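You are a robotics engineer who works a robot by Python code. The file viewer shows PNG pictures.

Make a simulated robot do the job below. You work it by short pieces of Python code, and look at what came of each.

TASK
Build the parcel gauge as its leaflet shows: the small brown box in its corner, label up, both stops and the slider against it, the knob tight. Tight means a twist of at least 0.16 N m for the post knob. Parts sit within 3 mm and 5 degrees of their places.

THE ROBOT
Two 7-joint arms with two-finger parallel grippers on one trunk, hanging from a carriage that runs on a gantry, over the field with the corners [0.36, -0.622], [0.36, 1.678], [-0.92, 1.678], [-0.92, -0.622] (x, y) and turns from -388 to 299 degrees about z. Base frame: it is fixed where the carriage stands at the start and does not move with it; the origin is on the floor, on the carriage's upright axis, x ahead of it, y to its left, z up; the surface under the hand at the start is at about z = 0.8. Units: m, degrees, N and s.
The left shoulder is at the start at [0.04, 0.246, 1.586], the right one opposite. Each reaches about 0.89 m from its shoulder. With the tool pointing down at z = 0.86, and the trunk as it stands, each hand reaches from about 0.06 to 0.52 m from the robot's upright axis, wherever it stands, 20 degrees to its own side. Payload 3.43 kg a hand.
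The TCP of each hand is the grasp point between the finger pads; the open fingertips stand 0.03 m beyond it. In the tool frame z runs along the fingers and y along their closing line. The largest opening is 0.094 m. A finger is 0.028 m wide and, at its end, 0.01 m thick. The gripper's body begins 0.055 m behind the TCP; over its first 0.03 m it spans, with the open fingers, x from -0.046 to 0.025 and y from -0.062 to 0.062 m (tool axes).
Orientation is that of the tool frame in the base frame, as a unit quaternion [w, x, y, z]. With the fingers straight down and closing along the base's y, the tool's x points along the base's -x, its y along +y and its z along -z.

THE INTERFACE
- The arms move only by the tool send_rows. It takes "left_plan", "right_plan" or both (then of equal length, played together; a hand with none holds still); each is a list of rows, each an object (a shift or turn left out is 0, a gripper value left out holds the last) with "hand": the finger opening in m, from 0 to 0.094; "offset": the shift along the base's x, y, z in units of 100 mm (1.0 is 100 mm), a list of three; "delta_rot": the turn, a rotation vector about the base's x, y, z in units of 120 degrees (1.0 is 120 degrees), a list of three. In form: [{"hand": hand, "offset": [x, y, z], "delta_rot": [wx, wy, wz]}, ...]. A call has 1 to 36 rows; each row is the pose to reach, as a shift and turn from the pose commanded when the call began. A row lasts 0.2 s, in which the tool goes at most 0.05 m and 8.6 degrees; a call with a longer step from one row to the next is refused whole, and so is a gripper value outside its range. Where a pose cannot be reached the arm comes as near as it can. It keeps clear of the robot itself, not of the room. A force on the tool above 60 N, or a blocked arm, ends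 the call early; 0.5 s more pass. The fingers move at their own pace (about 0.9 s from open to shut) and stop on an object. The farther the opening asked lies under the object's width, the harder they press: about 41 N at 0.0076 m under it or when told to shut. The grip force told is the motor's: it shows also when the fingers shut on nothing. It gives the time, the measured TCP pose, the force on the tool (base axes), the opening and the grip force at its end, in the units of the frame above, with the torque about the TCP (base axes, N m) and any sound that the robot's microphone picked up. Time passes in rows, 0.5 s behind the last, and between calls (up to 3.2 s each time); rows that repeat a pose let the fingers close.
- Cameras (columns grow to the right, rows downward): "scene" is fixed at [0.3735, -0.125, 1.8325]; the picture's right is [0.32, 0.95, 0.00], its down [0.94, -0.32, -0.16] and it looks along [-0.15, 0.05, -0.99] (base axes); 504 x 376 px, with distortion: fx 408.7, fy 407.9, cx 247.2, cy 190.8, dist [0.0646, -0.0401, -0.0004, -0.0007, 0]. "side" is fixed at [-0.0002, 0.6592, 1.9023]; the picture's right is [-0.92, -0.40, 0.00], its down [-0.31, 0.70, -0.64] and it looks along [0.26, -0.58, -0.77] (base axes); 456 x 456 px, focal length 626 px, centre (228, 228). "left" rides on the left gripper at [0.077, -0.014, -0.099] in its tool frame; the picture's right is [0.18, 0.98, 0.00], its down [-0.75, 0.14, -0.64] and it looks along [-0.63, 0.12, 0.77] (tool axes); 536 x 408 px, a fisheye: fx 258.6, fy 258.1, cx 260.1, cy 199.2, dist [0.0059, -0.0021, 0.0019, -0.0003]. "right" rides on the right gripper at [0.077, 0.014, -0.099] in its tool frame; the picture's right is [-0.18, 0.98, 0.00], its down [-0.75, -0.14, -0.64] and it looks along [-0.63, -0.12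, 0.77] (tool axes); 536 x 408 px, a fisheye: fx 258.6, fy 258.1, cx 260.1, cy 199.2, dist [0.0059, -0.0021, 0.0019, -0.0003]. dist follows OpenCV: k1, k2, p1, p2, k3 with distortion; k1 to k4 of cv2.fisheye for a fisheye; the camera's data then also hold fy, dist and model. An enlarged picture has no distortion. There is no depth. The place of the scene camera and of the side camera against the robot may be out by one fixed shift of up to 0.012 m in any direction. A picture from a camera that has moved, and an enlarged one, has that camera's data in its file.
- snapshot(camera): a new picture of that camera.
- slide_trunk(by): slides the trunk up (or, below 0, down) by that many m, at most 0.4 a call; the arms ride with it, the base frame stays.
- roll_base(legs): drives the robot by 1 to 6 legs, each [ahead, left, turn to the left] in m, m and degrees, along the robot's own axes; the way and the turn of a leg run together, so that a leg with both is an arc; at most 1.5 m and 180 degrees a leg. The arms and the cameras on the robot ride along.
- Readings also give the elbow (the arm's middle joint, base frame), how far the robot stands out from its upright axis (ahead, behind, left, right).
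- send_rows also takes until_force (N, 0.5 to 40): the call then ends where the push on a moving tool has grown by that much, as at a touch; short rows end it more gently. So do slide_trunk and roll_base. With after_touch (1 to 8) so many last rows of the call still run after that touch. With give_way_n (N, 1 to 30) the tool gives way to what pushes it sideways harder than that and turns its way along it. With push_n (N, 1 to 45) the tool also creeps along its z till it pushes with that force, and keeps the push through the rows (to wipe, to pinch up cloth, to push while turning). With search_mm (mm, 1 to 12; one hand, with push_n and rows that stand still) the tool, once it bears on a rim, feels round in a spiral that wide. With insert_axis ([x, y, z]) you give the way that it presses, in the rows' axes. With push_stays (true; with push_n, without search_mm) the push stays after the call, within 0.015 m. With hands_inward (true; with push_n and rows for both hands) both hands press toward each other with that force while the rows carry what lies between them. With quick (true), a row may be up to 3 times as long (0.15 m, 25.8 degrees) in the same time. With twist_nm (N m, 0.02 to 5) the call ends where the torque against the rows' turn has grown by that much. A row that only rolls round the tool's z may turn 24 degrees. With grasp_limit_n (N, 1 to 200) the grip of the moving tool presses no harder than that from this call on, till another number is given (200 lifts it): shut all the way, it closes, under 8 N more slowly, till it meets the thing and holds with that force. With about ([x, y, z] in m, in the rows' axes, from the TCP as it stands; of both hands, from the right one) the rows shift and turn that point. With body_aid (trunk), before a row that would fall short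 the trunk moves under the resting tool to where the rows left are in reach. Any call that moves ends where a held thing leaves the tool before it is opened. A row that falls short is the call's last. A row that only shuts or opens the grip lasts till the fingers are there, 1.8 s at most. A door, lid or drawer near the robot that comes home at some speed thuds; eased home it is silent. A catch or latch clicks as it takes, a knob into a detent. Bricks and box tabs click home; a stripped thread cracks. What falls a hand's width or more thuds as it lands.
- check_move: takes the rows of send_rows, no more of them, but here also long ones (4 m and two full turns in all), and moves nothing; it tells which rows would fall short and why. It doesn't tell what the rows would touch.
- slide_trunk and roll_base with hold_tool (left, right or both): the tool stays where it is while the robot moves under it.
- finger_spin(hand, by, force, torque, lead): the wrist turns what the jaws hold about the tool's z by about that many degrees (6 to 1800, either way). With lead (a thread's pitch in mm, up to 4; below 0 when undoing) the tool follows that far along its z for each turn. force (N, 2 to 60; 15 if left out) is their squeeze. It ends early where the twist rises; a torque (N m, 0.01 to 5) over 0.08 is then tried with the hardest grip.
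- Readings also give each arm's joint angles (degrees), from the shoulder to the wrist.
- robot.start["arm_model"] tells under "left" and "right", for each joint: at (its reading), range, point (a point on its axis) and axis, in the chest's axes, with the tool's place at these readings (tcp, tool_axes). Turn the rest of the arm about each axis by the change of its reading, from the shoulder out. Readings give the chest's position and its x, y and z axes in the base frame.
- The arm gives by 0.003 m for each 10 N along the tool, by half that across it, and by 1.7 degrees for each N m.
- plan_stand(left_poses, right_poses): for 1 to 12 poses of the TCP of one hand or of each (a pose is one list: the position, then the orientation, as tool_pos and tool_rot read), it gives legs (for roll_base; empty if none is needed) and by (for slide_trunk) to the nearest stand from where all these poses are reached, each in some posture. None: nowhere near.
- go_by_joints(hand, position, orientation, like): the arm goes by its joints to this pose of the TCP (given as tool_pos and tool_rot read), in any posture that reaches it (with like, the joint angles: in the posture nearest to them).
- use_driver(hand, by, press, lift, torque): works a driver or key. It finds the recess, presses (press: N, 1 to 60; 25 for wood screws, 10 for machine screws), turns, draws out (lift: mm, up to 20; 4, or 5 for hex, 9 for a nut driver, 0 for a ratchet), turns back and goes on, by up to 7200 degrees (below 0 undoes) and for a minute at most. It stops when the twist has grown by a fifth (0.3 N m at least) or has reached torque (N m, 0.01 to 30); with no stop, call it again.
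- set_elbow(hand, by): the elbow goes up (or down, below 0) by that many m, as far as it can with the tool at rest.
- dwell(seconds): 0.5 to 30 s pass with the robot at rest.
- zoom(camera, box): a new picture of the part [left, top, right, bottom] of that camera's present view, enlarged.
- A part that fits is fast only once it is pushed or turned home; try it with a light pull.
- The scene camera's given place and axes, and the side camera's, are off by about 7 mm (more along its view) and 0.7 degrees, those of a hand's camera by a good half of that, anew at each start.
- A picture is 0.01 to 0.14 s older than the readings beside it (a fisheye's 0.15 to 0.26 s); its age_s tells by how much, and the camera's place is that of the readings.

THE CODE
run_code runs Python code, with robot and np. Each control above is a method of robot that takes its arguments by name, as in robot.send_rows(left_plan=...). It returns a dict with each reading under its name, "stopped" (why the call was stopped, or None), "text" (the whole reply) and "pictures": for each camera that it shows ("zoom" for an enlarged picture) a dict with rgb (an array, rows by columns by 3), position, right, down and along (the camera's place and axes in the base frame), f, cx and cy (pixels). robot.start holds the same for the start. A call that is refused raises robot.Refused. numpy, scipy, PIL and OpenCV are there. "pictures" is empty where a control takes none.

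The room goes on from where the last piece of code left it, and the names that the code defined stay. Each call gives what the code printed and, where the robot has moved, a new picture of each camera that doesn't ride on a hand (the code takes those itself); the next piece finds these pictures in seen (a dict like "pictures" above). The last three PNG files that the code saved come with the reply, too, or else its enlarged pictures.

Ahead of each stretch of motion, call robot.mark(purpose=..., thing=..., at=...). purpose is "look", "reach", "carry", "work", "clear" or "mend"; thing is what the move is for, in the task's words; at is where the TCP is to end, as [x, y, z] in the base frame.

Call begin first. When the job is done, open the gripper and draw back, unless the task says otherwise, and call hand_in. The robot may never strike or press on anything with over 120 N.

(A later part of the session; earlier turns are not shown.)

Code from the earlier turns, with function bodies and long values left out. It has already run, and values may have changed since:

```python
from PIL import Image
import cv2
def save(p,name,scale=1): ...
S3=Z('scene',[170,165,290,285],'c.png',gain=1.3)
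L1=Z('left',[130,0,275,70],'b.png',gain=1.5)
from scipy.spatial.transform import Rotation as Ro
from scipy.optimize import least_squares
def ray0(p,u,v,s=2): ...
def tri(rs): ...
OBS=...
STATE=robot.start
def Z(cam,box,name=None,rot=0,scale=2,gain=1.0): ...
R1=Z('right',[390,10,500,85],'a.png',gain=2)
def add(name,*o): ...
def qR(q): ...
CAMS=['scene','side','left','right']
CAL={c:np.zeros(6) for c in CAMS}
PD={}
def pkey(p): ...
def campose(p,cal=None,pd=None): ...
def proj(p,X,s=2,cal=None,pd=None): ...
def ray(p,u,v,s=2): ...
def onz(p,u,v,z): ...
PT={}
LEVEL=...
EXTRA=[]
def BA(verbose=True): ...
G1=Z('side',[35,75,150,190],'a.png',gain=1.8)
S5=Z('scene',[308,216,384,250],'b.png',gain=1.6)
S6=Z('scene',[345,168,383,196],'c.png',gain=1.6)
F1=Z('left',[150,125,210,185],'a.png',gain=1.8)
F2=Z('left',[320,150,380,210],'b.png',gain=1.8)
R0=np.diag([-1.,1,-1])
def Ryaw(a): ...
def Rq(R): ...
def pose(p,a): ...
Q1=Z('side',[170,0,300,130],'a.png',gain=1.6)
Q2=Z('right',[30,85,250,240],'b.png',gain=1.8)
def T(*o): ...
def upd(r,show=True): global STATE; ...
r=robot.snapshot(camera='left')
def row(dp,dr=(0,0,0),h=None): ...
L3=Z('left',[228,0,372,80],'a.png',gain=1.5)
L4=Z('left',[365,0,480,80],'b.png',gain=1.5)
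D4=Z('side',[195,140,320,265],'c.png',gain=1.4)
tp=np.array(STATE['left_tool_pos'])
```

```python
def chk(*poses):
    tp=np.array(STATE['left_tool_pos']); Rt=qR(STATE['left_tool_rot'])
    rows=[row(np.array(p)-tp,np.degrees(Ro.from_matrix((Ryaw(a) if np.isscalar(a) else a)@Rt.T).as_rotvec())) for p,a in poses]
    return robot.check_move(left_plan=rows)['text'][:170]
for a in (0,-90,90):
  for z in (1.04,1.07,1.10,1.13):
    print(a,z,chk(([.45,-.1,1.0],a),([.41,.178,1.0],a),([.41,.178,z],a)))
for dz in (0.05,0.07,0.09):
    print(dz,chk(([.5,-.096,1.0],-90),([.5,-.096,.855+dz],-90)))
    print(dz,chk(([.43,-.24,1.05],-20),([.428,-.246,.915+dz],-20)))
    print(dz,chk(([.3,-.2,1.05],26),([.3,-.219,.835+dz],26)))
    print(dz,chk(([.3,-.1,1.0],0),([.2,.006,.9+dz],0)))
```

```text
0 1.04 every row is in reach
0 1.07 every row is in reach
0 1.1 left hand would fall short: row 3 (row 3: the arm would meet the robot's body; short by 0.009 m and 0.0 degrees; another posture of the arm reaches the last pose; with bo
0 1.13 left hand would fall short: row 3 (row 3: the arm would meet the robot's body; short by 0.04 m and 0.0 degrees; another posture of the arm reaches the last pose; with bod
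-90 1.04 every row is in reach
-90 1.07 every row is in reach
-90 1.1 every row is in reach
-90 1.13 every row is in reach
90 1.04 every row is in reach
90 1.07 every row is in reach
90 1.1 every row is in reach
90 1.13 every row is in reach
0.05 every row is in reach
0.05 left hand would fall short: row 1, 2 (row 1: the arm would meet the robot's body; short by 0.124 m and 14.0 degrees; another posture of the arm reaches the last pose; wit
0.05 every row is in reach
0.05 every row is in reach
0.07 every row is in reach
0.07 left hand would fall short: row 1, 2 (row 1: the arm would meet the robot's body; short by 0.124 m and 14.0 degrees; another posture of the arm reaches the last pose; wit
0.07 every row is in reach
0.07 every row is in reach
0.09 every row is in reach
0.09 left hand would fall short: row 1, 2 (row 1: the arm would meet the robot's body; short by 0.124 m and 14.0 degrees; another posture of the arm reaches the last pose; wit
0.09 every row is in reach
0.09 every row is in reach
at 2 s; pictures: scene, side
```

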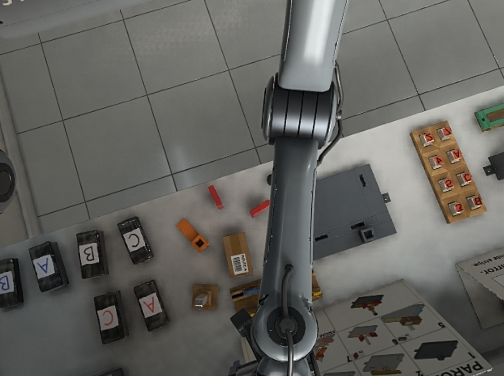

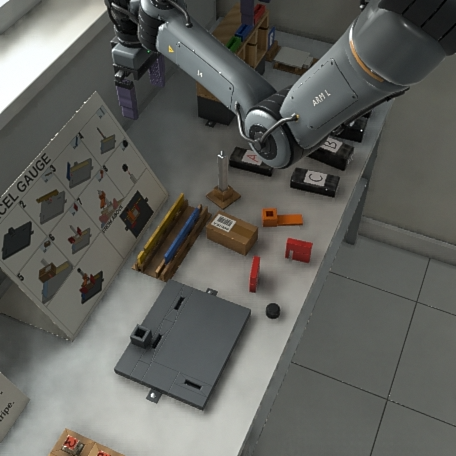

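```python
from scipy.spatial.transform import Slerp
from scipy.interpolate import CubicSpline, PchipInterpolator
CMD={'p':None,'R':None}
def cur(): return np.array(STATE['left_tool_pos']),qR(STATE['left_tool_rot'])
def sync(): CMD['p'],CMD['R']=cur()
def asR(a): return Ryaw(a) if np.isscalar(a) else a
def path(way,step=0.04,astep=8.0,hand=None,hspan=(0,0.7),nmin=2,blend=0.025):
    """way: list of (pos,yaw|R). rounded corners, eased speed; returns list of (p,R,h)"""
    ps=[CMD['p']]+[np.array(w[0],float) for w in way]; Rs=[CMD['R']]+[asR(w[1]) for w in way]
    seg=[max(np.linalg.norm(ps[i+1]-ps[i])/step,np.degrees(Ro.from_matrix(Rs[i+1]@Rs[i].T).magnitude())/astep,1e-3) for i in range(len(way))]
    s=np.r_[0,np.cumsum(seg)]; N=2000; ss=np.linspace(0,s[-1],N)
    P=np.stack([np.interp(ss,s,[p[k] for p in ps]) for k in range(3)],1)
    rv=[np.zeros(3)]
    V=(Slerp(s,Ro.from_matrix(Rs))(ss)*Ro.from_matrix(Rs[0]).inv()).as_rotvec()
    if len(way)>1 and blend>0:
        w=int(min(blend/step,min(seg)*0.9)/s[-1]*N)
        if w>1:
            def sm(A):
                B=np.vstack([2*A[0]-A[w:0:-1],A,2*A[-1]-A[-2:-w-2:-1]]); k=np.ones(2*w+1)/(2*w+1)
                return np.stack([np.convolve(B[:,j],k,'valid') for j in range(3)],1)
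            P=sm(P); V=sm(V)
    n=max(nmin,int(np.ceil(s[-1]+1.0)))
    wts=np.ones(n); 
    if n>=3: wts[0]=0.55; wts[-1]=0.45
    u=np.cumsum(wts)/wts.sum(); h0=STATE['left_grip_width']; out=[]
    for t in u:
        i=min(N-1,int(round(t*(N-1))))
        h=None if hand is None else (hand if t>=hspan[0] else None)
        out.append((P[i],Ro.from_rotvec(V[i]).as_matrix()@Rs[0],h))
    return out
def torows(pl): return [row(p-CMD['p'],np.degrees(Ro.from_matrix(R@CMD['R'].T).as_rotvec()),h) for p,R,h in pl]
def play(pl,check=True,show=True,**kw):
    rows=torows(pl)
    if check:
        t=robot.check_move(left_plan=rows)['text']
        if 'every row' not in t: print('NOT SENT',t); return None
    r=upd(robot.send_rows(left_plan=rows,**kw),show)
    if r.get('stopped') or any(k in kw for k in('push_n','give_way_n')): sync()
    else: CMD['p'],CMD['R']=pl[-1][0].copy(),pl[-1][1].copy()
    p,R=cur(); print('  err mm',(p-CMD['p'])*1000,'deg',np.degrees(Ro.from_matrix(R@CMD['R'].T).as_rotvec()),'yaw',round(yaw(R),2))
    return r
def yaw(R): M=R@R0.T; return np.degrees(np.arctan2(M[1,0]-M[0,1],M[0,0]+M[1,1]))
def go(way,step=0.04,astep=8.0,hand=None,hspan=(0,1),blend=0.025,**kw): return play(path(way,step,astep,hand,hspan,blend=blend),**kw)
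yd=PT['Ye1']-PT['Ye0']; ya=np.degrees(np.arctan2(yd[1],yd[0])); print('yellow dir',ya)
YG=PT['Ye0']+yd/np.linalg.norm(yd)*0.083; print(YG)
robot.mark(purpose='reach',thing='yellow rail',at=[float(YG[0]),float(YG[1]),0.857])
r=upd(robot.slide_trunk(by=-0.07)); print(r['right_tool_pos'],r['right_contact_force']); sync()
r=go([([YG[0],YG[1],0.905],ya-180)],hand=0.036)
r=robot.snapshot(camera='left'); save(r['pictures']['left'],'a.png',2)
```

```text
yellow dir 89.32388873713766
[ 0.4997 -0.0967  0.8433]
time_s: 3.6 | left_tool_pos: [0.5323, -0.1363, 1.0922] | left_tool_rot: [0.001, 0.001, 1.0, 0.0] | left_contact_force: [0.1, -0.3, -0.1] | left_torque: [-0.05, -0.01, 0.02] | left_grip_width: 0.0939 | left_grasp_force: 0.2 | left_joint angles: [24.6, -9.9, -22.0, 77.4, 2.5, -103.8, 21.6] | chest position: [-0.0006, -0.1687, 1.5143]
[0.4873, -0.579, 1.0407] [0.0, 0.4, -0.7]
time_s: 6.7 | left_tool_pos: [0.5006, -0.0977, 0.9034] | left_tool_rot: [-0.001, 0.711, 0.703, 0.003] | left_contact_force: [0.2, -0.5, 0.3] | left_torque: [0.01, 0.01, 0.01] | left_grip_width: 0.0358 | left_grasp_force: 0.0 | left_joint angles: [25.7, -0.9, -26.7, 51.0, -34.1, -71.6, -33.1] | left joints allow a turn about the tool's z of: [240.0, -100.0] | chest position: [-0.0008, -0.1686, 1.5143]
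  err mm [ 0.9424 -1.0318 -1.6   ] deg [ 0.3232 -0.164   0.0278] yaw -90.65
at 7 s; pictures: scene, side, a.png
```

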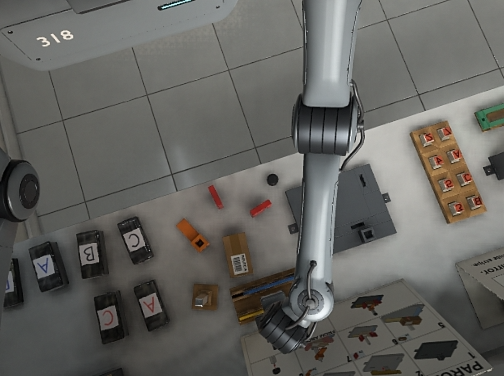

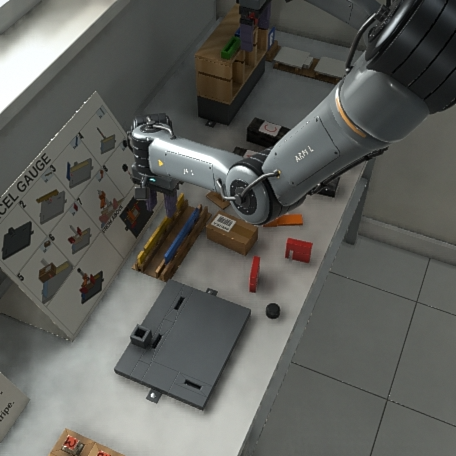

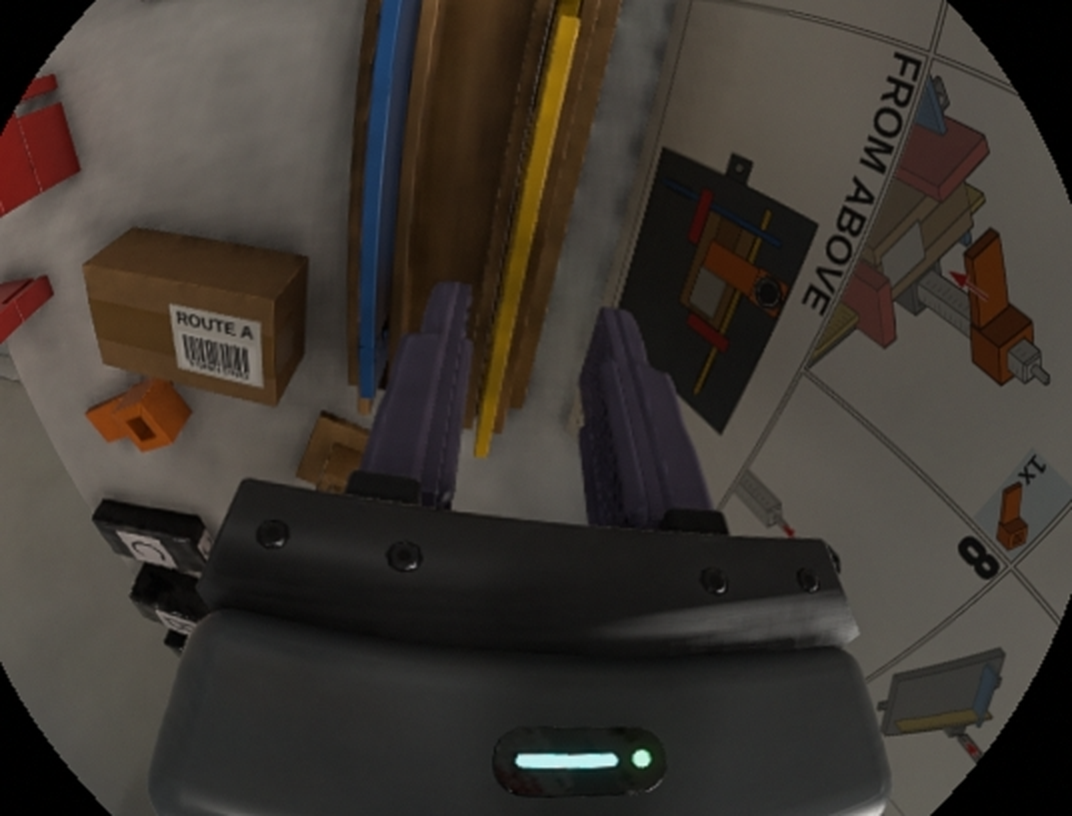

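```python
def rawproj(sn,X):
    o,R=campose(sn); c=(np.array(X)-o)@R; x,y=c[0]/c[2],c[1]/c[2]
    if sn.get('model')=='fisheye':
        r=np.hypot(c[0],c[1]); th=np.arctan2(r,c[2]); k=sn['dist']; td=th*(1+k[0]*th**2+k[1]*th**4+k[2]*th**6+k[3]*th**8); x,y=c[0]/r*td,c[1]/r*td
    elif 'dist' in sn:
        k=sn['dist']; r2=x*x+y*y; f=1+k[0]*r2+k[1]*r2*r2; x,y=x*f,y*f
    return np.array([sn['f']*x+sn['cx'],sn.get('fy',sn['f'])*y+sn['cy']])
def snap(cam):
    p=robot.snapshot(camera=cam)['pictures'][cam]; p['cam']=cam
    if cam in('left','right'): p['tpos']=np.array(STATE[cam+'_tool_pos']); p['trot']=np.array(STATE[cam+'_tool_rot'])
    return p
TILES={}
def mosaic(cam,items,half=14,name='a.png',gain=1.6,cols=3,ts=360,mark=True):
    sn=snap(cam); H,W=sn['rgb'].shape[:2]; tl=[]
    for it in items:
        nm,X=(it,PT[it]) if isinstance(it,str) else it
        u,v=rawproj(sn,X)
        if not(2<u<W-2 and 2<v<H-2): print('outside',nm,u,v); continue
        b=[int(max(0,u-half)),int(max(0,v-half)),int(min(W,u+half)),int(min(H,v+half))]
        p=Z(cam,b); uv=proj(p,np.array(X),1); h,w=p['rgb'].shape[:2]; k=ts/min(h,w)
        M=np.array([[k,0,ts/2-k*uv[0]+0.5*k-0.5],[0,k,ts/2-k*uv[1]+0.5*k-0.5]])
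        a=p['rgb'].astype(np.float32); a=np.clip(a*min(4,max(1,230/np.percentile(a,98))),0,255).astype(np.uint8)
        im=cv2.warpAffine(a,M,(ts,ts),flags=cv2.INTER_AREA)
        if mark:
            c=ts//2
            for d in((1,0),(-1,0),(0,1),(0,-1)): cv2.line(im,(c+d[0]*25,c+d[1]*25),(c+d[0]*45,c+d[1]*45),(0,255,0),1)
        cv2.putText(im,nm,(4,16),cv2.FONT_HERSHEY_SIMPLEX,0.55,(0,255,255),1); cv2.rectangle(im,(0,0),(ts-1,ts-1),(255,255,255),1)
        i=len(tl); TILES[nm]=(p,uv,k,(i%cols*ts+ts/2,i//cols*ts+ts/2)); tl.append(im)
    while len(tl)%cols: tl.append(np.zeros((ts,ts,3),np.uint8))
    Image.fromarray(np.vstack([np.hstack(tl[i:i+cols]) for i in range(0,len(tl),cols)])).save(name)
def pick(nm,u,v):
    p,uv,k,c=TILES[nm]; q=(uv+(np.array([u,v])-c)/k)*2; return (p,q[0],q[1])
def addt(**kw):
    for nm,(u,v) in kw.items(): add(nm,pick(nm,u,v))
mosaic('left',['Ye0','Yn0','Be0','lb1','lb2','lb3','lb4','bx2','bx3','sl1','sl2','h2'],half=12,cols=4,ts=300)
D5=Z('side',[130,170,215,255],'b.png',gain=1.6)
```

```text
at 7 s; pictures: a.png, b.png
```

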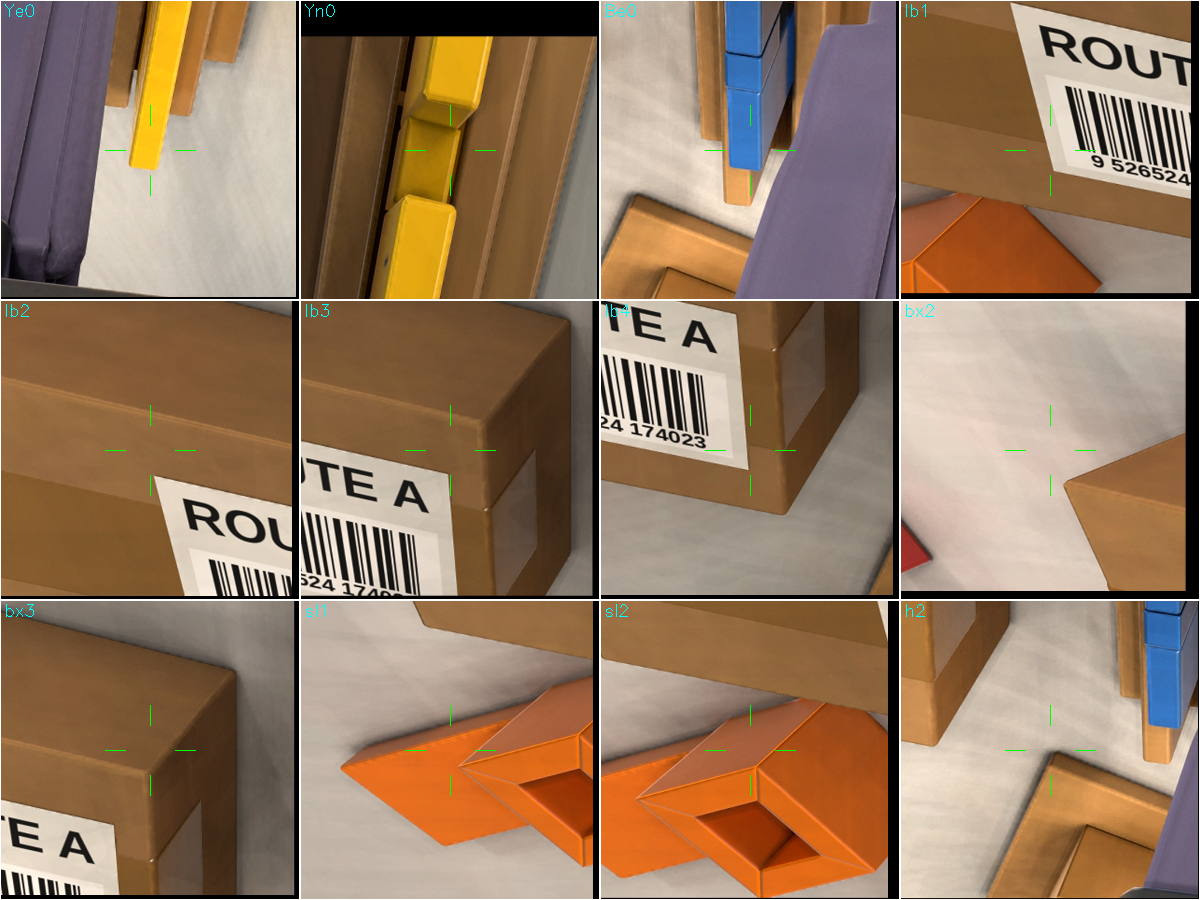

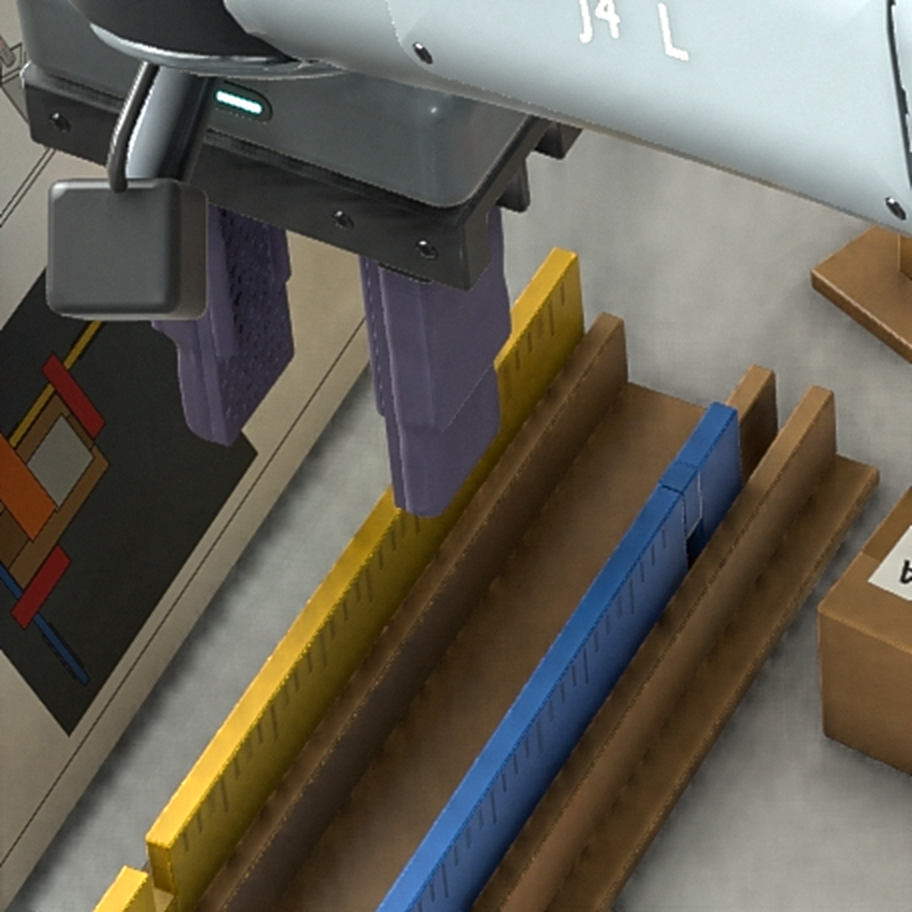

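```python
addt(Ye0=(143,168),Yn0=(428,202),Be0=(744,168),lb1=(1053,171),lb2=(154,476),lb3=(448,474),lb4=(748,469),bx2=(1064,484),bx3=(146,770),sl1=(459,767),sl2=(755,767),h2=(1054,755))
add('Yn1',pick('Yn0',449,97))
add('Ye0',(D5,566,251)); add('Be0',(D5,726,407)); add('Bn0',(D5,686,465)); add('Bn1',(D5,671,487)); add('Yn0',(D5,157,842)); add('Yn1',(D5,136,871)); add('rk1',(D5,878,470))
BA()
print(PD)
def tool(X): p,R=cur(); return (np.array(X)-p)@R
print('tips',T((D5,232,443),(Z('left',[290,140,330,180],'a.png',gain=2),536,536)))
```

```text
rms px 1.7377924368596431
 out Ye0 scene [0.1533 5.523 ]
 out h2 right [-1.4595  4.786 ]
 out h2 side [-1.9771  7.5511]
 out h2 scene [ 4.7634 -0.7901]
 out so1 side [3.6597 2.9833]
 out so1 right [0.23   4.5289]
scene [ 5.1497  0.7525 -0.9266] [ 0.326  -0.1243 -0.1983]
side [-1.3732  8.4711 10.8819] [ 0.042  -0.4747  0.061 ]
left [-0.7405 -4.1455 -2.6174] [-0.0074 -0.2601  0.2375]
right [-1.0504 -0.2234 -2.9394] [-0.1637  0.0313 -0.0577]
A [0.242  0.0248 0.8155]
B [0.2424 0.2495 0.8155]
C [0.4269 0.0246 0.8157]
D [0.4272 0.2495 0.8158]
k1 [0.3934 0.1598 0.8434]
k2 [0.3937 0.1892 0.8436]
k3 [0.4232 0.1891 0.8437]
k4 [0.4231 0.1597 0.8434]
m1 [0.3685 0.1148 0.8158]
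m2 [0.392  0.1146 0.8157]
m3 [0.3687 0.2147 0.8156]
m4 [0.3923 0.2144 0.8157]
m5 [0.3124 0.2059 0.8155]
m6 [0.3122 0.2295 0.8155]
scr1 [0.3371 0.0119 0.8035]
scr2 [0.3373 0.2617 0.8036]
Ye1 [0.4988 0.0189 0.845 ]
Ye0 [ 0.4966 -0.1809  0.8451]
Yn1 [0.499  0.0013 0.845 ]
Yn0 [ 0.4988 -0.0066  0.8449]
Be1 [ 0.4488 -0.0051  0.8448]
Be0 [ 0.4466 -0.1552  0.8447]
Bn0 [ 0.4467 -0.1368  0.845 ]
Bn1 [ 0.447  -0.1296  0.8451]
r1a [ 0.1785 -0.1569  0.8528]
r1b [ 0.1764 -0.144   0.8529]
r1c [ 0.2291 -0.1363  0.8528]
r1d [ 0.2311 -0.1495  0.8528]
r2a [ 0.2659 -0.0786  0.853 ]
r2b [ 0.2531 -0.0268  0.8528]
r2c [ 0.265  -0.0234  0.8527]
r2d [ 0.2784 -0.0753  0.8527]
knob [0.202  0.0045 0.8181]
bx1 [ 0.3032 -0.1615  0.8392]
bx2 [ 0.3093 -0.1066  0.8391]
bx3 [ 0.4077 -0.1166  0.8391]
bx4 [ 0.4014 -0.1722  0.8395]
lb1 [ 0.3536 -0.1564  0.8402]
lb2 [ 0.3573 -0.1226  0.8399]
lb3 [ 0.4012 -0.1273  0.8401]
lb4 [ 0.3975 -0.161   0.8402]
sl1 [ 0.2773 -0.2122  0.8257]
sl2 [ 0.3058 -0.1981  0.8259]
sl3 [ 0.3199 -0.2265  0.8256]
sl4 [ 0.291  -0.2402  0.8257]
pt [ 0.4255 -0.2468  0.9478]
p1 [ 0.4152 -0.2513  0.933 ]
p2 [ 0.421  -0.2366  0.9329]
p3 [ 0.436  -0.2425  0.9329]
p4 [ 0.43   -0.2573  0.9331]
h1 [ 0.3871 -0.2638  0.8018]
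h2 [ 0.4095 -0.2077  0.8009]
h3 [ 0.4645 -0.2304  0.8017]
h4 [ 0.4426 -0.2861  0.8015]
m7 [0.3684 0.025  0.8153]
m8 [0.3924 0.0248 0.8156]
rk1 [ 0.4267 -0.1849  0.8021]
rk2 [ 0.516  -0.1864  0.8013]
rk3 [0.5191 0.0238 0.8012]
so1 [ 0.5094 -0.4777  0.9952]
so2 [ 0.6034 -0.4801  0.9951]
so3 [ 0.5123 -0.7334  0.9951]
so4 [ 0.5167 -0.4816  0.7994]
so5 [ 0.5621 -0.4677  0.8045]
sa1 [ 0.2255 -0.2395  0.8042]
sa2 [ 0.2367 -0.2643  0.8045]
{('left', np.float64(0.4571), np.float64(0.0178), np.float64(1.262), np.float64(0.632), np.float64(0.118), np.float64(-0.766)): array([-0.0001, -0.0001, -0.0001,  0.    ,  0.    , -0.0002]), ('right', np.float64(0.4103), np.float64(-0.3953), np.float64(1.2107), np.float64(0.631), np.float64(-0.118), np.float64(-0.767)): array([-0.    , -0.    ,  0.    , -0.    , -0.0001,  0.0001]), ('left', np.float64(0.457), np.float64(-0.1516), np.float64(1.2607), np.float64(0.631), np.float64(0.114), np.float64(-0.767)): array([ 0.0001,  0.    ,  0.0002,  0.0006, -0.0001,  0.0018]), ('left', np.float64(0.4875), np.float64(-0.0206), np.float64(1.0026), np.float64(0.114), np.float64(-0.629), np.float64(-0.769)): array([ 0.    ,  0.    , -0.    ,  0.    ,  0.0006, -0.0019])}
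tips (array([ 0.5368, -0.1041,  0.8439]), [1.6, 1.6])
at 7 s; pictures: a.png
```

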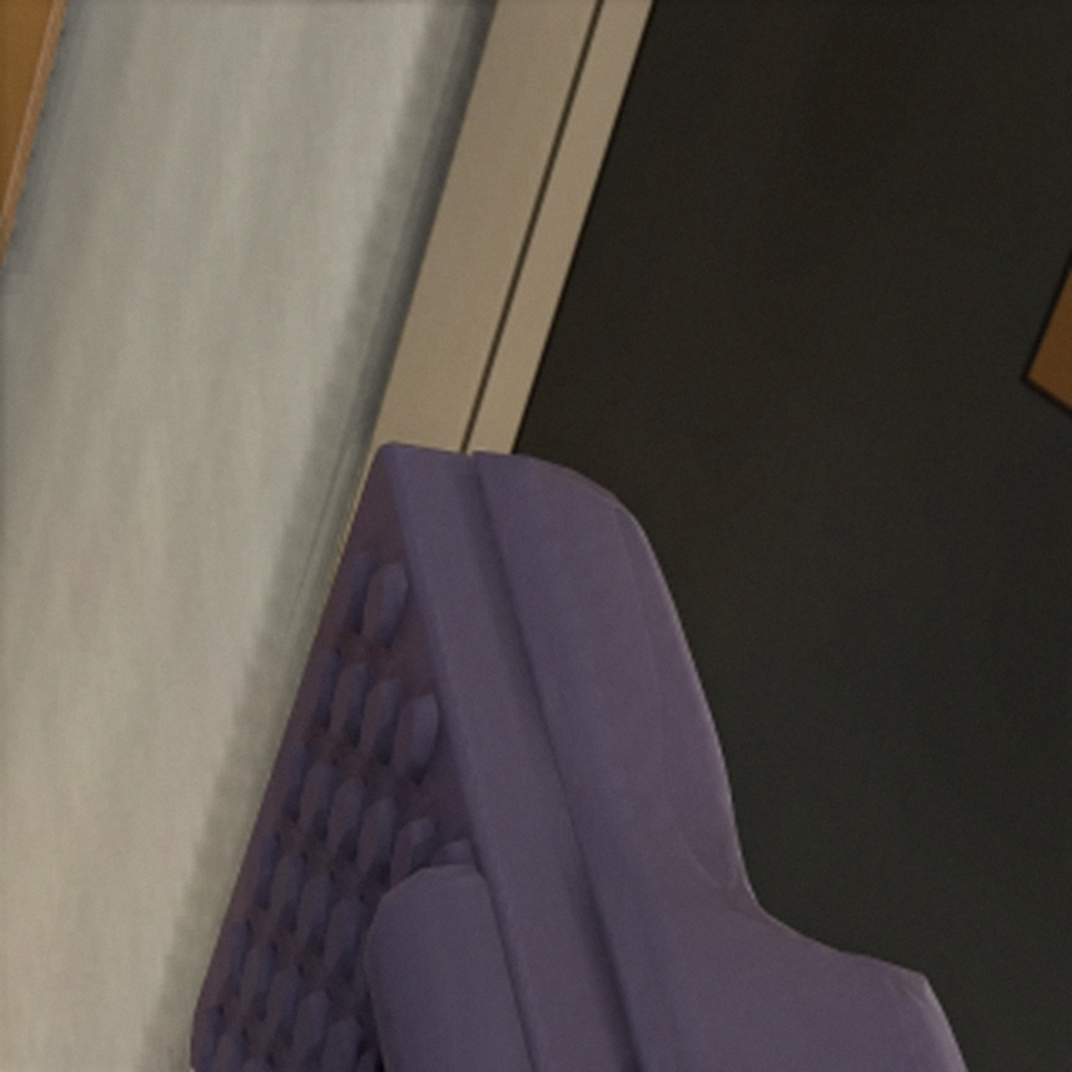

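```python
OBS['h2']=OBS['h2'][:-1]
F3=Z('left',[205,128,250,178],'a.png',gain=2.2); F4=Z('left',[280,145,325,195],'b.png',gain=2.2)
def intool(p,u,v,z=0.03):
    o,d=ray(p,u,v); R=qR(p['trot']); o=(o-p['tpos'])@R; d=d@R; return o+d*(z-o[2])/d[2]
print(intool(F1,645,250),intool(F1,655,890),intool(F2,450,266),intool(F2,186,825))
D6=Z('side',[140,195,182,225],'c.png',gain=2)
p_,R_=cur()
for y in (-.018,.018):
    for x in (-.014,.014): print(x,y,proj(D6,p_+R_@np.array([x,y,.03])))
```

```text
[ 0.0124 -0.0483  0.03  ] [-0.015  -0.0484  0.03  ] [0.0121 0.0473 0.03  ] [-0.0156  0.0473  0.03  ]
-0.014 -0.018 [722.7421 410.252 ]
0.014 -0.018 [589.6104 603.1249]
-0.014 0.018 [405.5334 299.0027]
0.014 0.018 [269.5269 489.1457]
at 7 s; pictures: a.png, b.png, c.png
```

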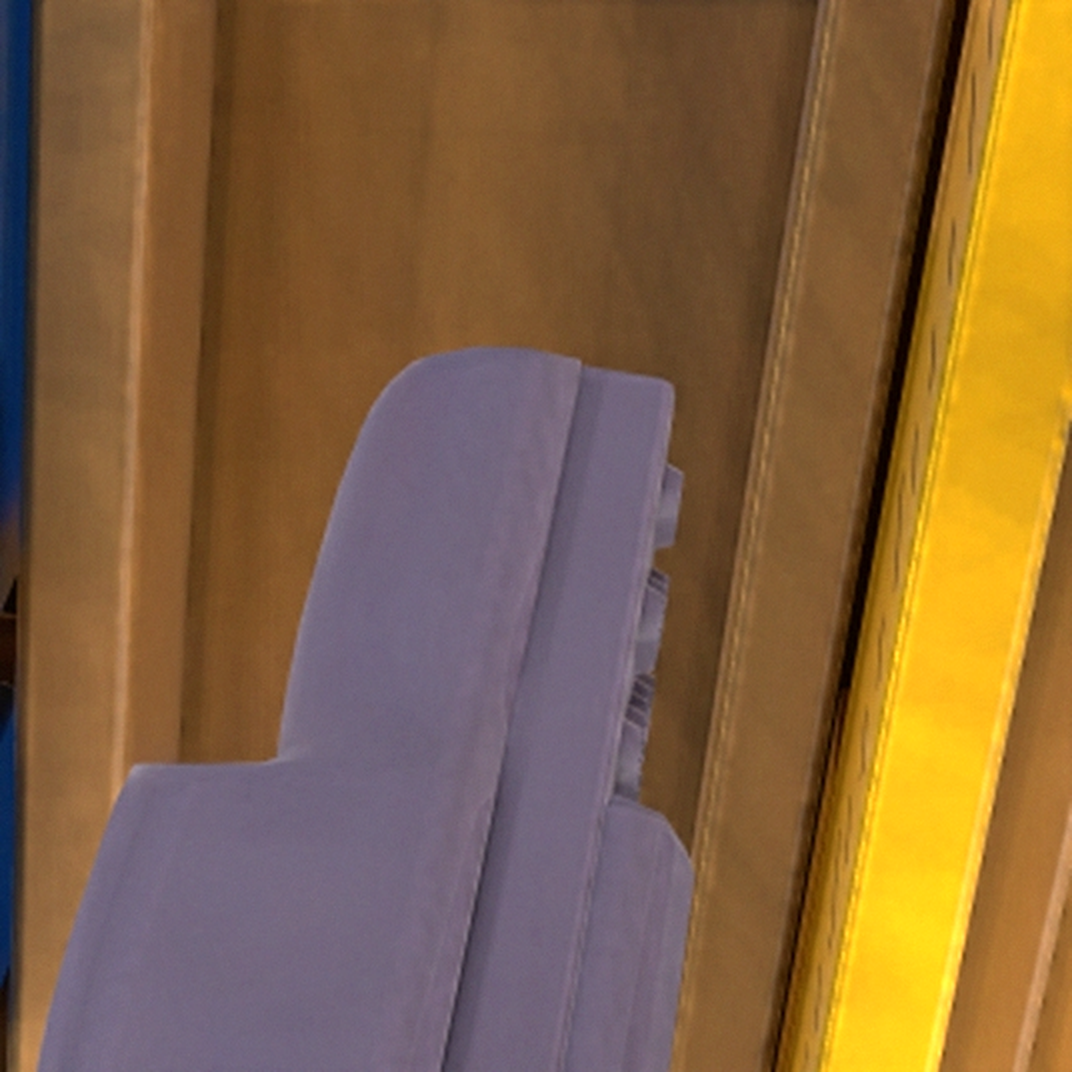

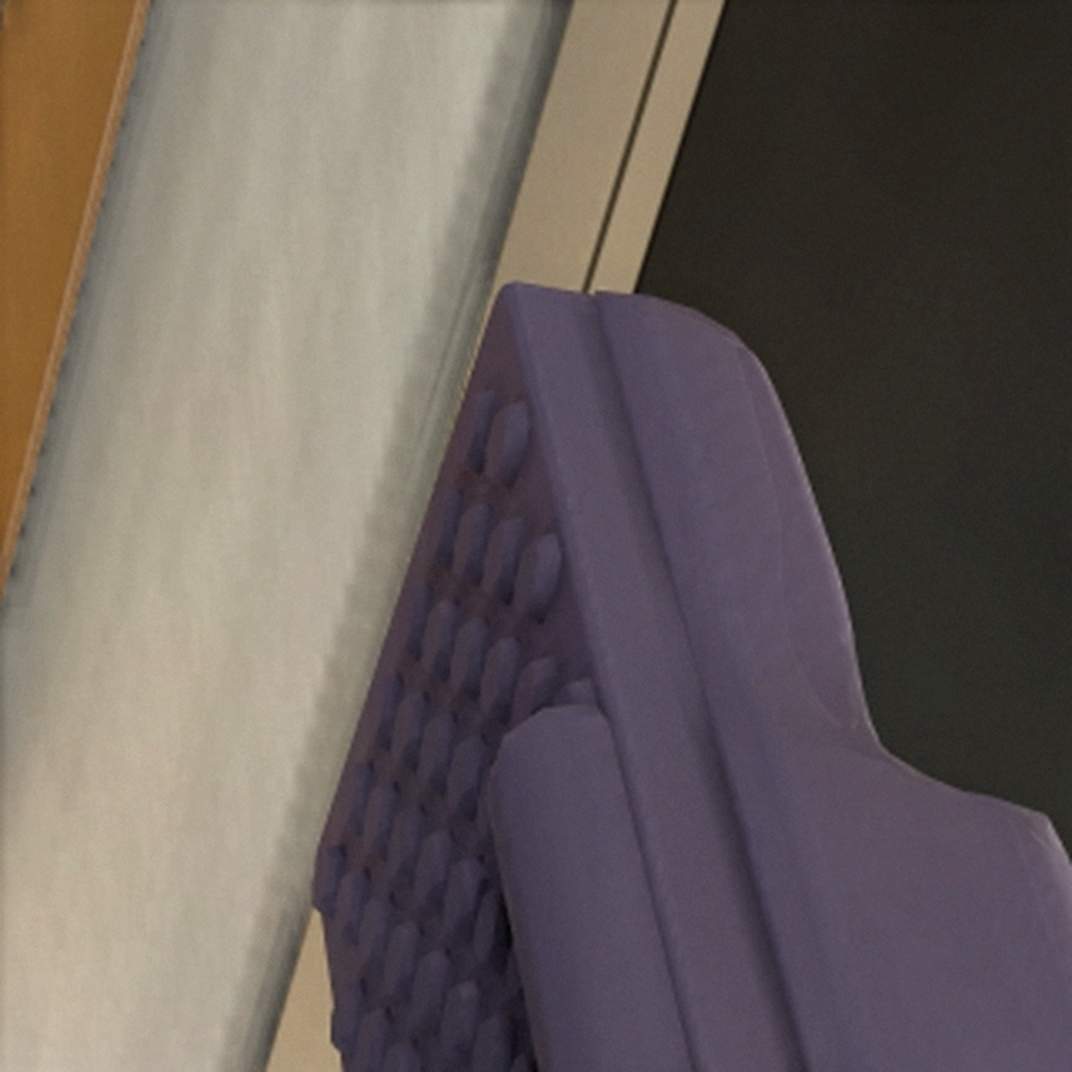

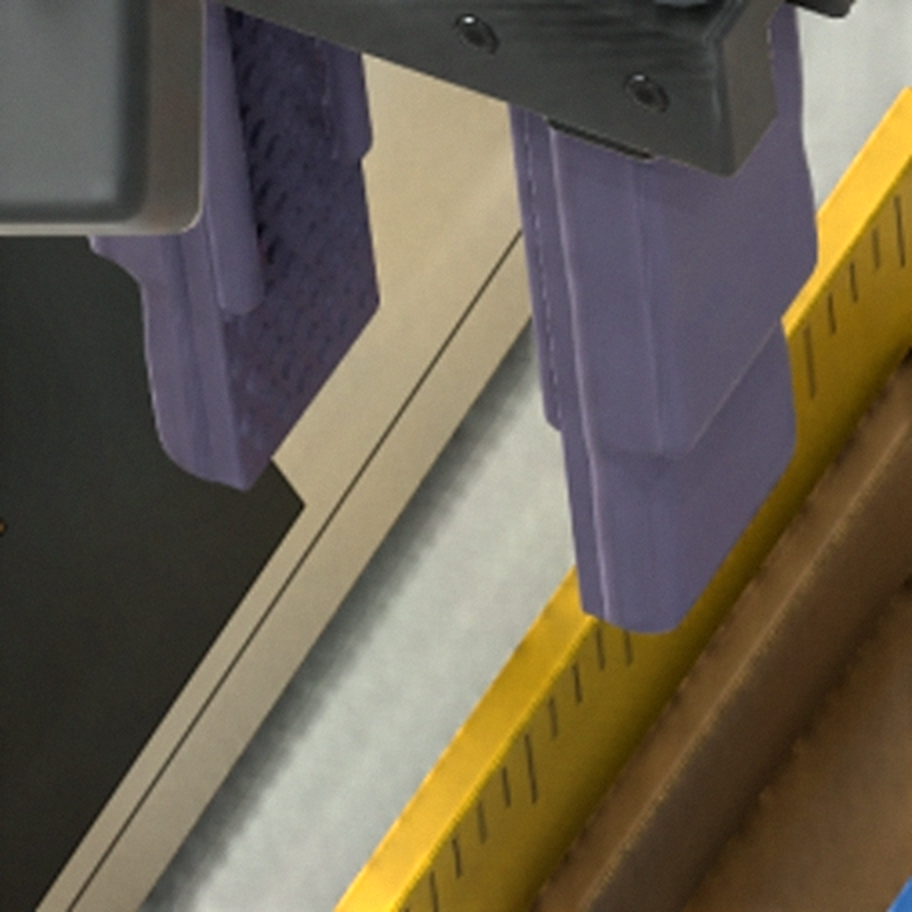

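```python
TIPS=[]
def tipobs(p,u,v,sx,sy,w,st=None,hand='left',ref=None):
    # ref: a hand picture of the same stand (for its pose and pose noise)
    TIPS.append((p,np.array([u,v]),np.array([sx*.014,sy*(w/2+.0008),.03]),ref if ref is not None else p))
tipobs(F1,648,247,1,-1,.0939); tipobs(F1,655,895,-1,-1,.0939); tipobs(F2,450,264,1,1,.0939); tipobs(F2,186,825,-1,1,.0939)
tipobs(F3,675,380,1,-1,.0358); tipobs(F4,510,281,1,1,.0358); tipobs(F4,316,860,-1,1,.0358)
tipobs(D6,247,492,1,1,.0358,ref=F3); tipobs(D6,380,303,-1,1,.0358,ref=F3); tipobs(D6,581,612,1,-1,.0358,ref=F3)
tipobs(G1,553,497,-1,-1,.0939,ref=F1); tipobs(G1,652,531,1,-1,.0939,ref=F1)
tipobs(Q1,417,269,-1,-1,.0941,ref=Q2); tipobs(Q1,495,288,1,-1,.0941,ref=Q2)
def tipres(P,cal,pd):
    r=[]
    for p,uv,t,ref in TIPS:
        e=pd.get(pkey(ref),np.zeros(6)); X=ref['tpos']+e[:3]+Ro.from_rotvec(e[3:]).as_matrix()@qR(ref['trot'])@t
        mmpx=np.linalg.norm(X-p['position'])/(2*p['f'])
        r+=list((proj(p,X,2,cal,pd)-uv)*mmpx/0.0005)
    return np.array(r)
EXTRA.append(tipres)
BA(False); print(tipres(PT,CAL,PD).reshape(-1,2)*.5)
for k in ['A','B','C','D','m1','m2','Ye0','Ye1','Yn0','Yn1','Be0','Be1']: print(k,PT[k])
def slots():
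    zb=np.mean([PT[k][2] for k in('m1','m2','m3','m4')]); o={}
    for nm,p,cs in (('Y1',S5,[(82,442),(252,384),(270,433),(100,490)]),('Y2',S5,[(565,280),(735,222),(752,270),(583,328)]),('B',S6,[(350,175),(446,143),(576,481),(483,513)])):
        o[nm]=np.mean([onz(p,u,v,zb) for u,v in cs],0)
    o['K']=np.mean([PT[k] for k in('k1','k2','k3','k4')],0); return o
print(slots())
```

```text
rms px 1.6138292952734972
 out k2 side [-4.5887  0.2446]
 out Ye0 scene [0.6857 5.2834]
 out so1 side [3.5879 2.8445]
scene [ 5.5685 -0.9982 -1.615 ] [ 0.2469 -0.2238 -0.3146]
side [ 3.8372 11.5594 10.7693] [ 0.1646 -0.6583  0.0368]
left [-1.5331 -4.2927 -1.9315] [ 0.1043 -0.1464  0.153 ]
right [-1.8615 -0.4151 -2.5925] [-0.2293  0.1057 -0.1722]
[[ 0.8806 -1.3762]
 [ 0.8943 -0.836 ]
 [ 1.9303 -1.2461]
 [ 1.6218 -0.7551]
 [-1.4063  0.1302]
 [-1.4787  0.1131]
 [-1.5414  0.9175]
 [ 0.8302 -0.9008]
 [ 1.2496 -0.958 ]
 [ 0.5659 -1.0499]
 [-0.056   0.3016]
 [ 1.9194  0.251 ]
 [-0.5559 -0.3408]
 [ 0.2555  0.0169]]
A [0.241  0.0239 0.8145]
B [0.2408 0.2489 0.8144]
C [0.4261 0.0241 0.8147]
D [0.4259 0.2492 0.8148]
m1 [0.3674 0.1142 0.8148]
m2 [0.3909 0.1141 0.8147]
Ye0 [ 0.4964 -0.1814  0.8441]
Ye1 [0.4982 0.0185 0.8441]
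Yn0 [ 0.4982 -0.0069  0.8441]
Yn1 [0.4983 0.001  0.8443]
Be0 [ 0.4463 -0.1558  0.8437]
Be1 [ 0.4482 -0.0056  0.8439]
{'Y1': array([0.3792, 0.0687, 0.8147]), 'Y2': array([0.3791, 0.1644, 0.8147]), 'B': array([0.2758, 0.2169, 0.8147]), 'K': array([0.4072, 0.1742, 0.8425])}
at 7 s; pictures: none, as the robot has not moved
```

```python
def Rcam(p):
    Rc=np.stack([p['right'],p['down'],p['along']],1); U,_,Vt=np.linalg.svd(Rc); return U@Vt
MS={'left':{},'right':{}}
def regmount(p):
    R=qR(p['trot']); MS[p['cam']][pkey(p)]=((p['position']-p['tpos'])@R,R.T@Rcam(p))
for p in (L1,L3,F3,R1): regmount(p)
for c in MS:
    for k,(t,R) in MS[c].items(): print(c,t,R[:,0],R[:,2])
def nomR(s):
    a=np.array([-0.6307,s*0.1162,0.7673]); a/=np.linalg.norm(a); r=np.array([s*0.1812,0.9834,0]); r-=a*(r@a); r/=np.linalg.norm(r); return np.stack([r,np.cross(a,r),a],1)
NOM={'left':(np.array([.0767,-.0142,-.0994]),nomR(1)),'right':(np.array([.0767,.0142,-.0994]),nomR(-1))}
_SP={}
def stand0(p):
    k=pkey(p)
    if k not in _SP:
        t,Rm=NOM[p['cam']]; R1_=qR(p['trot']); R2_=Rcam(p)@Rm.T
        R=Ro.from_matrix([R1_,R2_]).mean().as_matrix(); _SP[k]=((p['tpos']+p['position']-R2_@t)/2,R)
    return _SP[k]
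def stand(p,pd=None):
    pd=PD if pd is None else pd; o,R=stand0(p); e=pd.get(pkey(p))
    return (o,R) if e is None else (o+e[:3],Ro.from_rotvec(e[3:]).as_matrix()@R)
def campose(p,cal=None,pd=None):
    cal=CAL if cal is None else cal; d=cal[p['cam']]
    if p['cam'] in NOM:
        o,R=stand(p,pd); t,Rm=NOM[p['cam']]; o=o+R@t; Rc=R@Rm
    else:
        if '_R' not in p: p['_R']=Rcam(p)
        o,Rc=p['position'],p['_R']
    return o+Rc@d[:3],Rc@Ro.from_rotvec(d[3:]).as_matrix()
def tipres(P,cal,pd):
    r=[]
    for p,uv,t,ref in TIPS:
        o,R=stand(ref,pd); X=o+R@t; mmpx=np.linalg.norm(X-p['position'])/(2*p['f'])
        r+=list((proj(p,X,2,cal,pd)-uv)*mmpx/0.0004)
    return np.array(r)
EXTRA[:]=[tipres]
from scipy.sparse import lil_matrix
def BA(verbose=False,quiet=False):
    names=[k for k in OBS if len(OBS[k])>=2]
    X0=np.array([PT[k] if k in PT else tri([ray(*a) for a in OBS[k]])[0] for k in names])
    pics={}
    for i,k in enumerate(names):
        for p,u,v in OBS[k]: e=pics.setdefault(id(p),[p,[],[],[]]); e[1].append(i); e[2].append((u,v)); e[3].append(k)
    keys=sorted({pkey(v[0]) for v in pics.values() if v[0]['cam'] in NOM}|{pkey(t[3]) for t in TIPS})
    nc=24+6*len(keys)
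    def unpack(x):
        return {c:x[6*i:6*i+6] for i,c in enumerate(CAMS)},{k:x[24+6*i:30+6*i] for i,k in enumerate(keys)},x[nc:].reshape(-1,3)
    sig={}
    for k,(p,ii,uv,ks) in pics.items():
        dist=np.linalg.norm(X0[ii]-p['position'],axis=1); sig[k]=np.hypot(1.3,0.00018/dist*2*p['f'])[:,None]
    def res(x,det=False):
        cal,pd,X=unpack(x); r=[]; D=[]
        for k,(p,ii,uv,ks) in pics.items():
            e=(proj(p,X[ii],2,cal,pd)-np.array(uv))/sig[k]; r.append(e.ravel())
            if det: D+=[(kk,p['cam'],ee) for kk,ee in zip(ks,e)]
        for c in CAMS:
            sp,sr=(0.008,0.008) if c in('scene','side') else (0.003,0.005)
            r.append(cal[c][:3]/sp); r.append(cal[c][3:]/sr)
        for k in keys: r.append(pd[k][:3]/0.0005); r.append(pd[k][3:]/0.0015)
        P=dict(zip(names,X))
        for g in LEVEL:
            z=np.array([P[k][2] for k in g if k in P])
            if len(z)>1: r.append((z-z.mean())/0.0003)
        for f in EXTRA: r.append(np.atleast_1d(f(P,cal,pd)))
        return D if det else np.concatenate(r)
    x0=np.concatenate([CAL[c] for c in CAMS]+[PD.get(k,np.zeros(6)) for k in keys]+[X0.ravel()])
    s=least_squares(res,x0,loss='soft_l1',f_scale=1.5,x_scale=0.001,max_nfev=12,ftol=1e-4)
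    cal,pd,X=unpack(s.x); CAL.update(cal); PD.update(pd); PT.update(zip(names,X))
    D=res(s.x,True); print('rms sig',np.sqrt(np.mean([e@e/2 for _,_,e in D])))
    for k,c,e in D:
        if np.linalg.norm(e)>3.5: print(' out',k,c,e)
    if not quiet:
        for c in CAMS: print(c,CAL[c][:3]*1000,np.degrees(CAL[c][3:]))
    if verbose:
        for k in names: print(k,PT[k])
import time; t0=time.time(); PD.clear(); BA(); print(time.time()-t0); print(tipres(PT,CAL,PD).reshape(-1,2).T*.4)
for k in ['A','B','C','D','m1','m2','Ye0','Ye1','Yn0','Yn1','Be0','Be1']: print(k,PT[k])
print(slots())
for p in (L1,L3,F3): print(stand(p)[0],p['tpos'],np.degrees(Ro.from_matrix(stand(p)[1]@qR(p['trot']).T).as_rotvec()))
print(CMD['p'],yaw(stand(F3)[1]),stand(F3)[1][:,2])
```

```text
left [ 0.0757 -0.0161 -0.0994] [0.1839 0.983  0.0007] [-0.6318  0.1177  0.7661]
left [ 0.0768 -0.0145 -0.0997] [0.1822 0.9833 0.0015] [-0.6311  0.1158  0.767 ]
left [ 0.0775 -0.0137 -0.0988] [0.1858 0.9826 0.001 ] [-0.6324  0.1188  0.7655]
right [ 0.0776  0.0141 -0.1   ] [-0.1854  0.9827  0.0002] [-0.6312 -0.1192  0.7664]
rms sig 0.7974025022053649
 out Ye0 scene [0.4276 3.4937]
 out so1 right [0.0826 3.6807]
scene [ 5.6306 -0.4317 -2.0965] [ 0.3316 -0.2199 -0.2679]
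side [ 2.075   9.1868 10.0677] [ 0.0853 -0.5596  0.0074]
left [-1.989  -4.2417 -3.1455] [ 0.0591 -0.1662  0.0971]
right [-1.5921 -0.396  -4.1251] [-0.1706 -0.0081 -0.0517]
14.844198942184448
[[-0.1002 -0.0016 -0.1484 -0.2135  0.1018 -0.2829 -0.1992 -0.0787  0.2388 -0.2902 -0.3717  1.6343 -0.4191  0.3777]
 [-0.1929  0.0376 -0.4383 -0.1798 -0.2167 -0.42    0.267  -0.3935 -0.5145 -0.6118  0.1348  0.1207 -0.2674  0.1856]]
A [0.2404 0.0241 0.816 ]
B [0.2403 0.2489 0.816 ]
C [0.4254 0.0242 0.8161]
D [0.4253 0.2491 0.8162]
m1 [0.3668 0.1142 0.8162]
m2 [0.3903 0.1141 0.8161]
Ye0 [ 0.4954 -0.1811  0.8453]
Ye1 [0.4974 0.0186 0.8453]
Yn0 [ 0.4973 -0.0069  0.8453]
Yn1 [0.4975 0.0009 0.8454]
Be0 [ 0.4454 -0.1556  0.8451]
Be1 [ 0.4474 -0.0055  0.8452]
{'Y1': array([0.3785, 0.0688, 0.8161]), 'Y2': array([0.3786, 0.1644, 0.8161]), 'B': array([0.2753, 0.217 , 0.8161]), 'K': array([0.4066, 0.1741, 0.8438])}
[0.5335 0.033  1.1626] [0.5328 0.0339 1.1626] [ 0.0117 -0.0417  0.066 ]
[ 0.5336 -0.137   1.1614] [ 0.5338 -0.1373  1.161 ] [ 0.0177 -0.0039  0.0957]
[ 0.5013 -0.0978  0.9031] [ 0.5006 -0.0977  0.9034] [-0.1158  0.0853  0.0811]
[ 0.4997 -0.0967  0.905 ] -90.56731303788389 [ 0.0014  0.0036 -1.    ]
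at 7 s; pictures: none, as the robot has not moved
```

```python
def setcmd(p): CMD['p'],CMD['R']=[a.copy() for a in stand(p)]
def hold(h,n=1): return [(CMD['p'].copy(),CMD['R'].copy(),h)]*n
setcmd(F3)
yd=PT['Ye1']-PT['Ye0']; ya=np.degrees(np.arctan2(yd[1],yd[0])); YG=PT['Ye0']+yd/np.linalg.norm(yd)*0.083; print(YG,ya)
robot.mark(purpose='reach',thing='yellow rail',at=[float(YG[0]),float(YG[1]),0.8595])
pl=path([([YG[0],YG[1],0.882],ya-180),([YG[0],YG[1],0.8595],ya-180)],step=0.018,blend=0.008)
pl.append((pl[-1][0],pl[-1][1],0.0))
r=play(pl)
r=robot.snapshot(camera='left'); save(r['pictures']['left'],'a.png',2)
```

```text
[ 0.4962 -0.0982  0.8453] 89.42468677321168
time_s: 8.8 | left_tool_pos: [0.4963, -0.0973, 0.8607] | left_tool_rot: [0.0, 0.71, 0.704, -0.003] | left_contact_force: [-0.6, 0.7, -0.2] | left_torque: [-0.03, -0.01, -0.01] | left_grip_width: 0.0049 | left_grasp_force: 41.4 | left_joint angles: [28.8, -2.3, -30.8, 38.6, -28.2, -62.0, -36.6] | left joints allow a turn about the tool's z of: [240.0, -90.0] | chest position: [-0.0007, -0.1686, 1.5142]
  err mm [0.0923 0.8507 1.2   ] deg [-0.2419  0.2443  0.0891] yaw -90.49
at 9 s; pictures: scene, side, a.png
```

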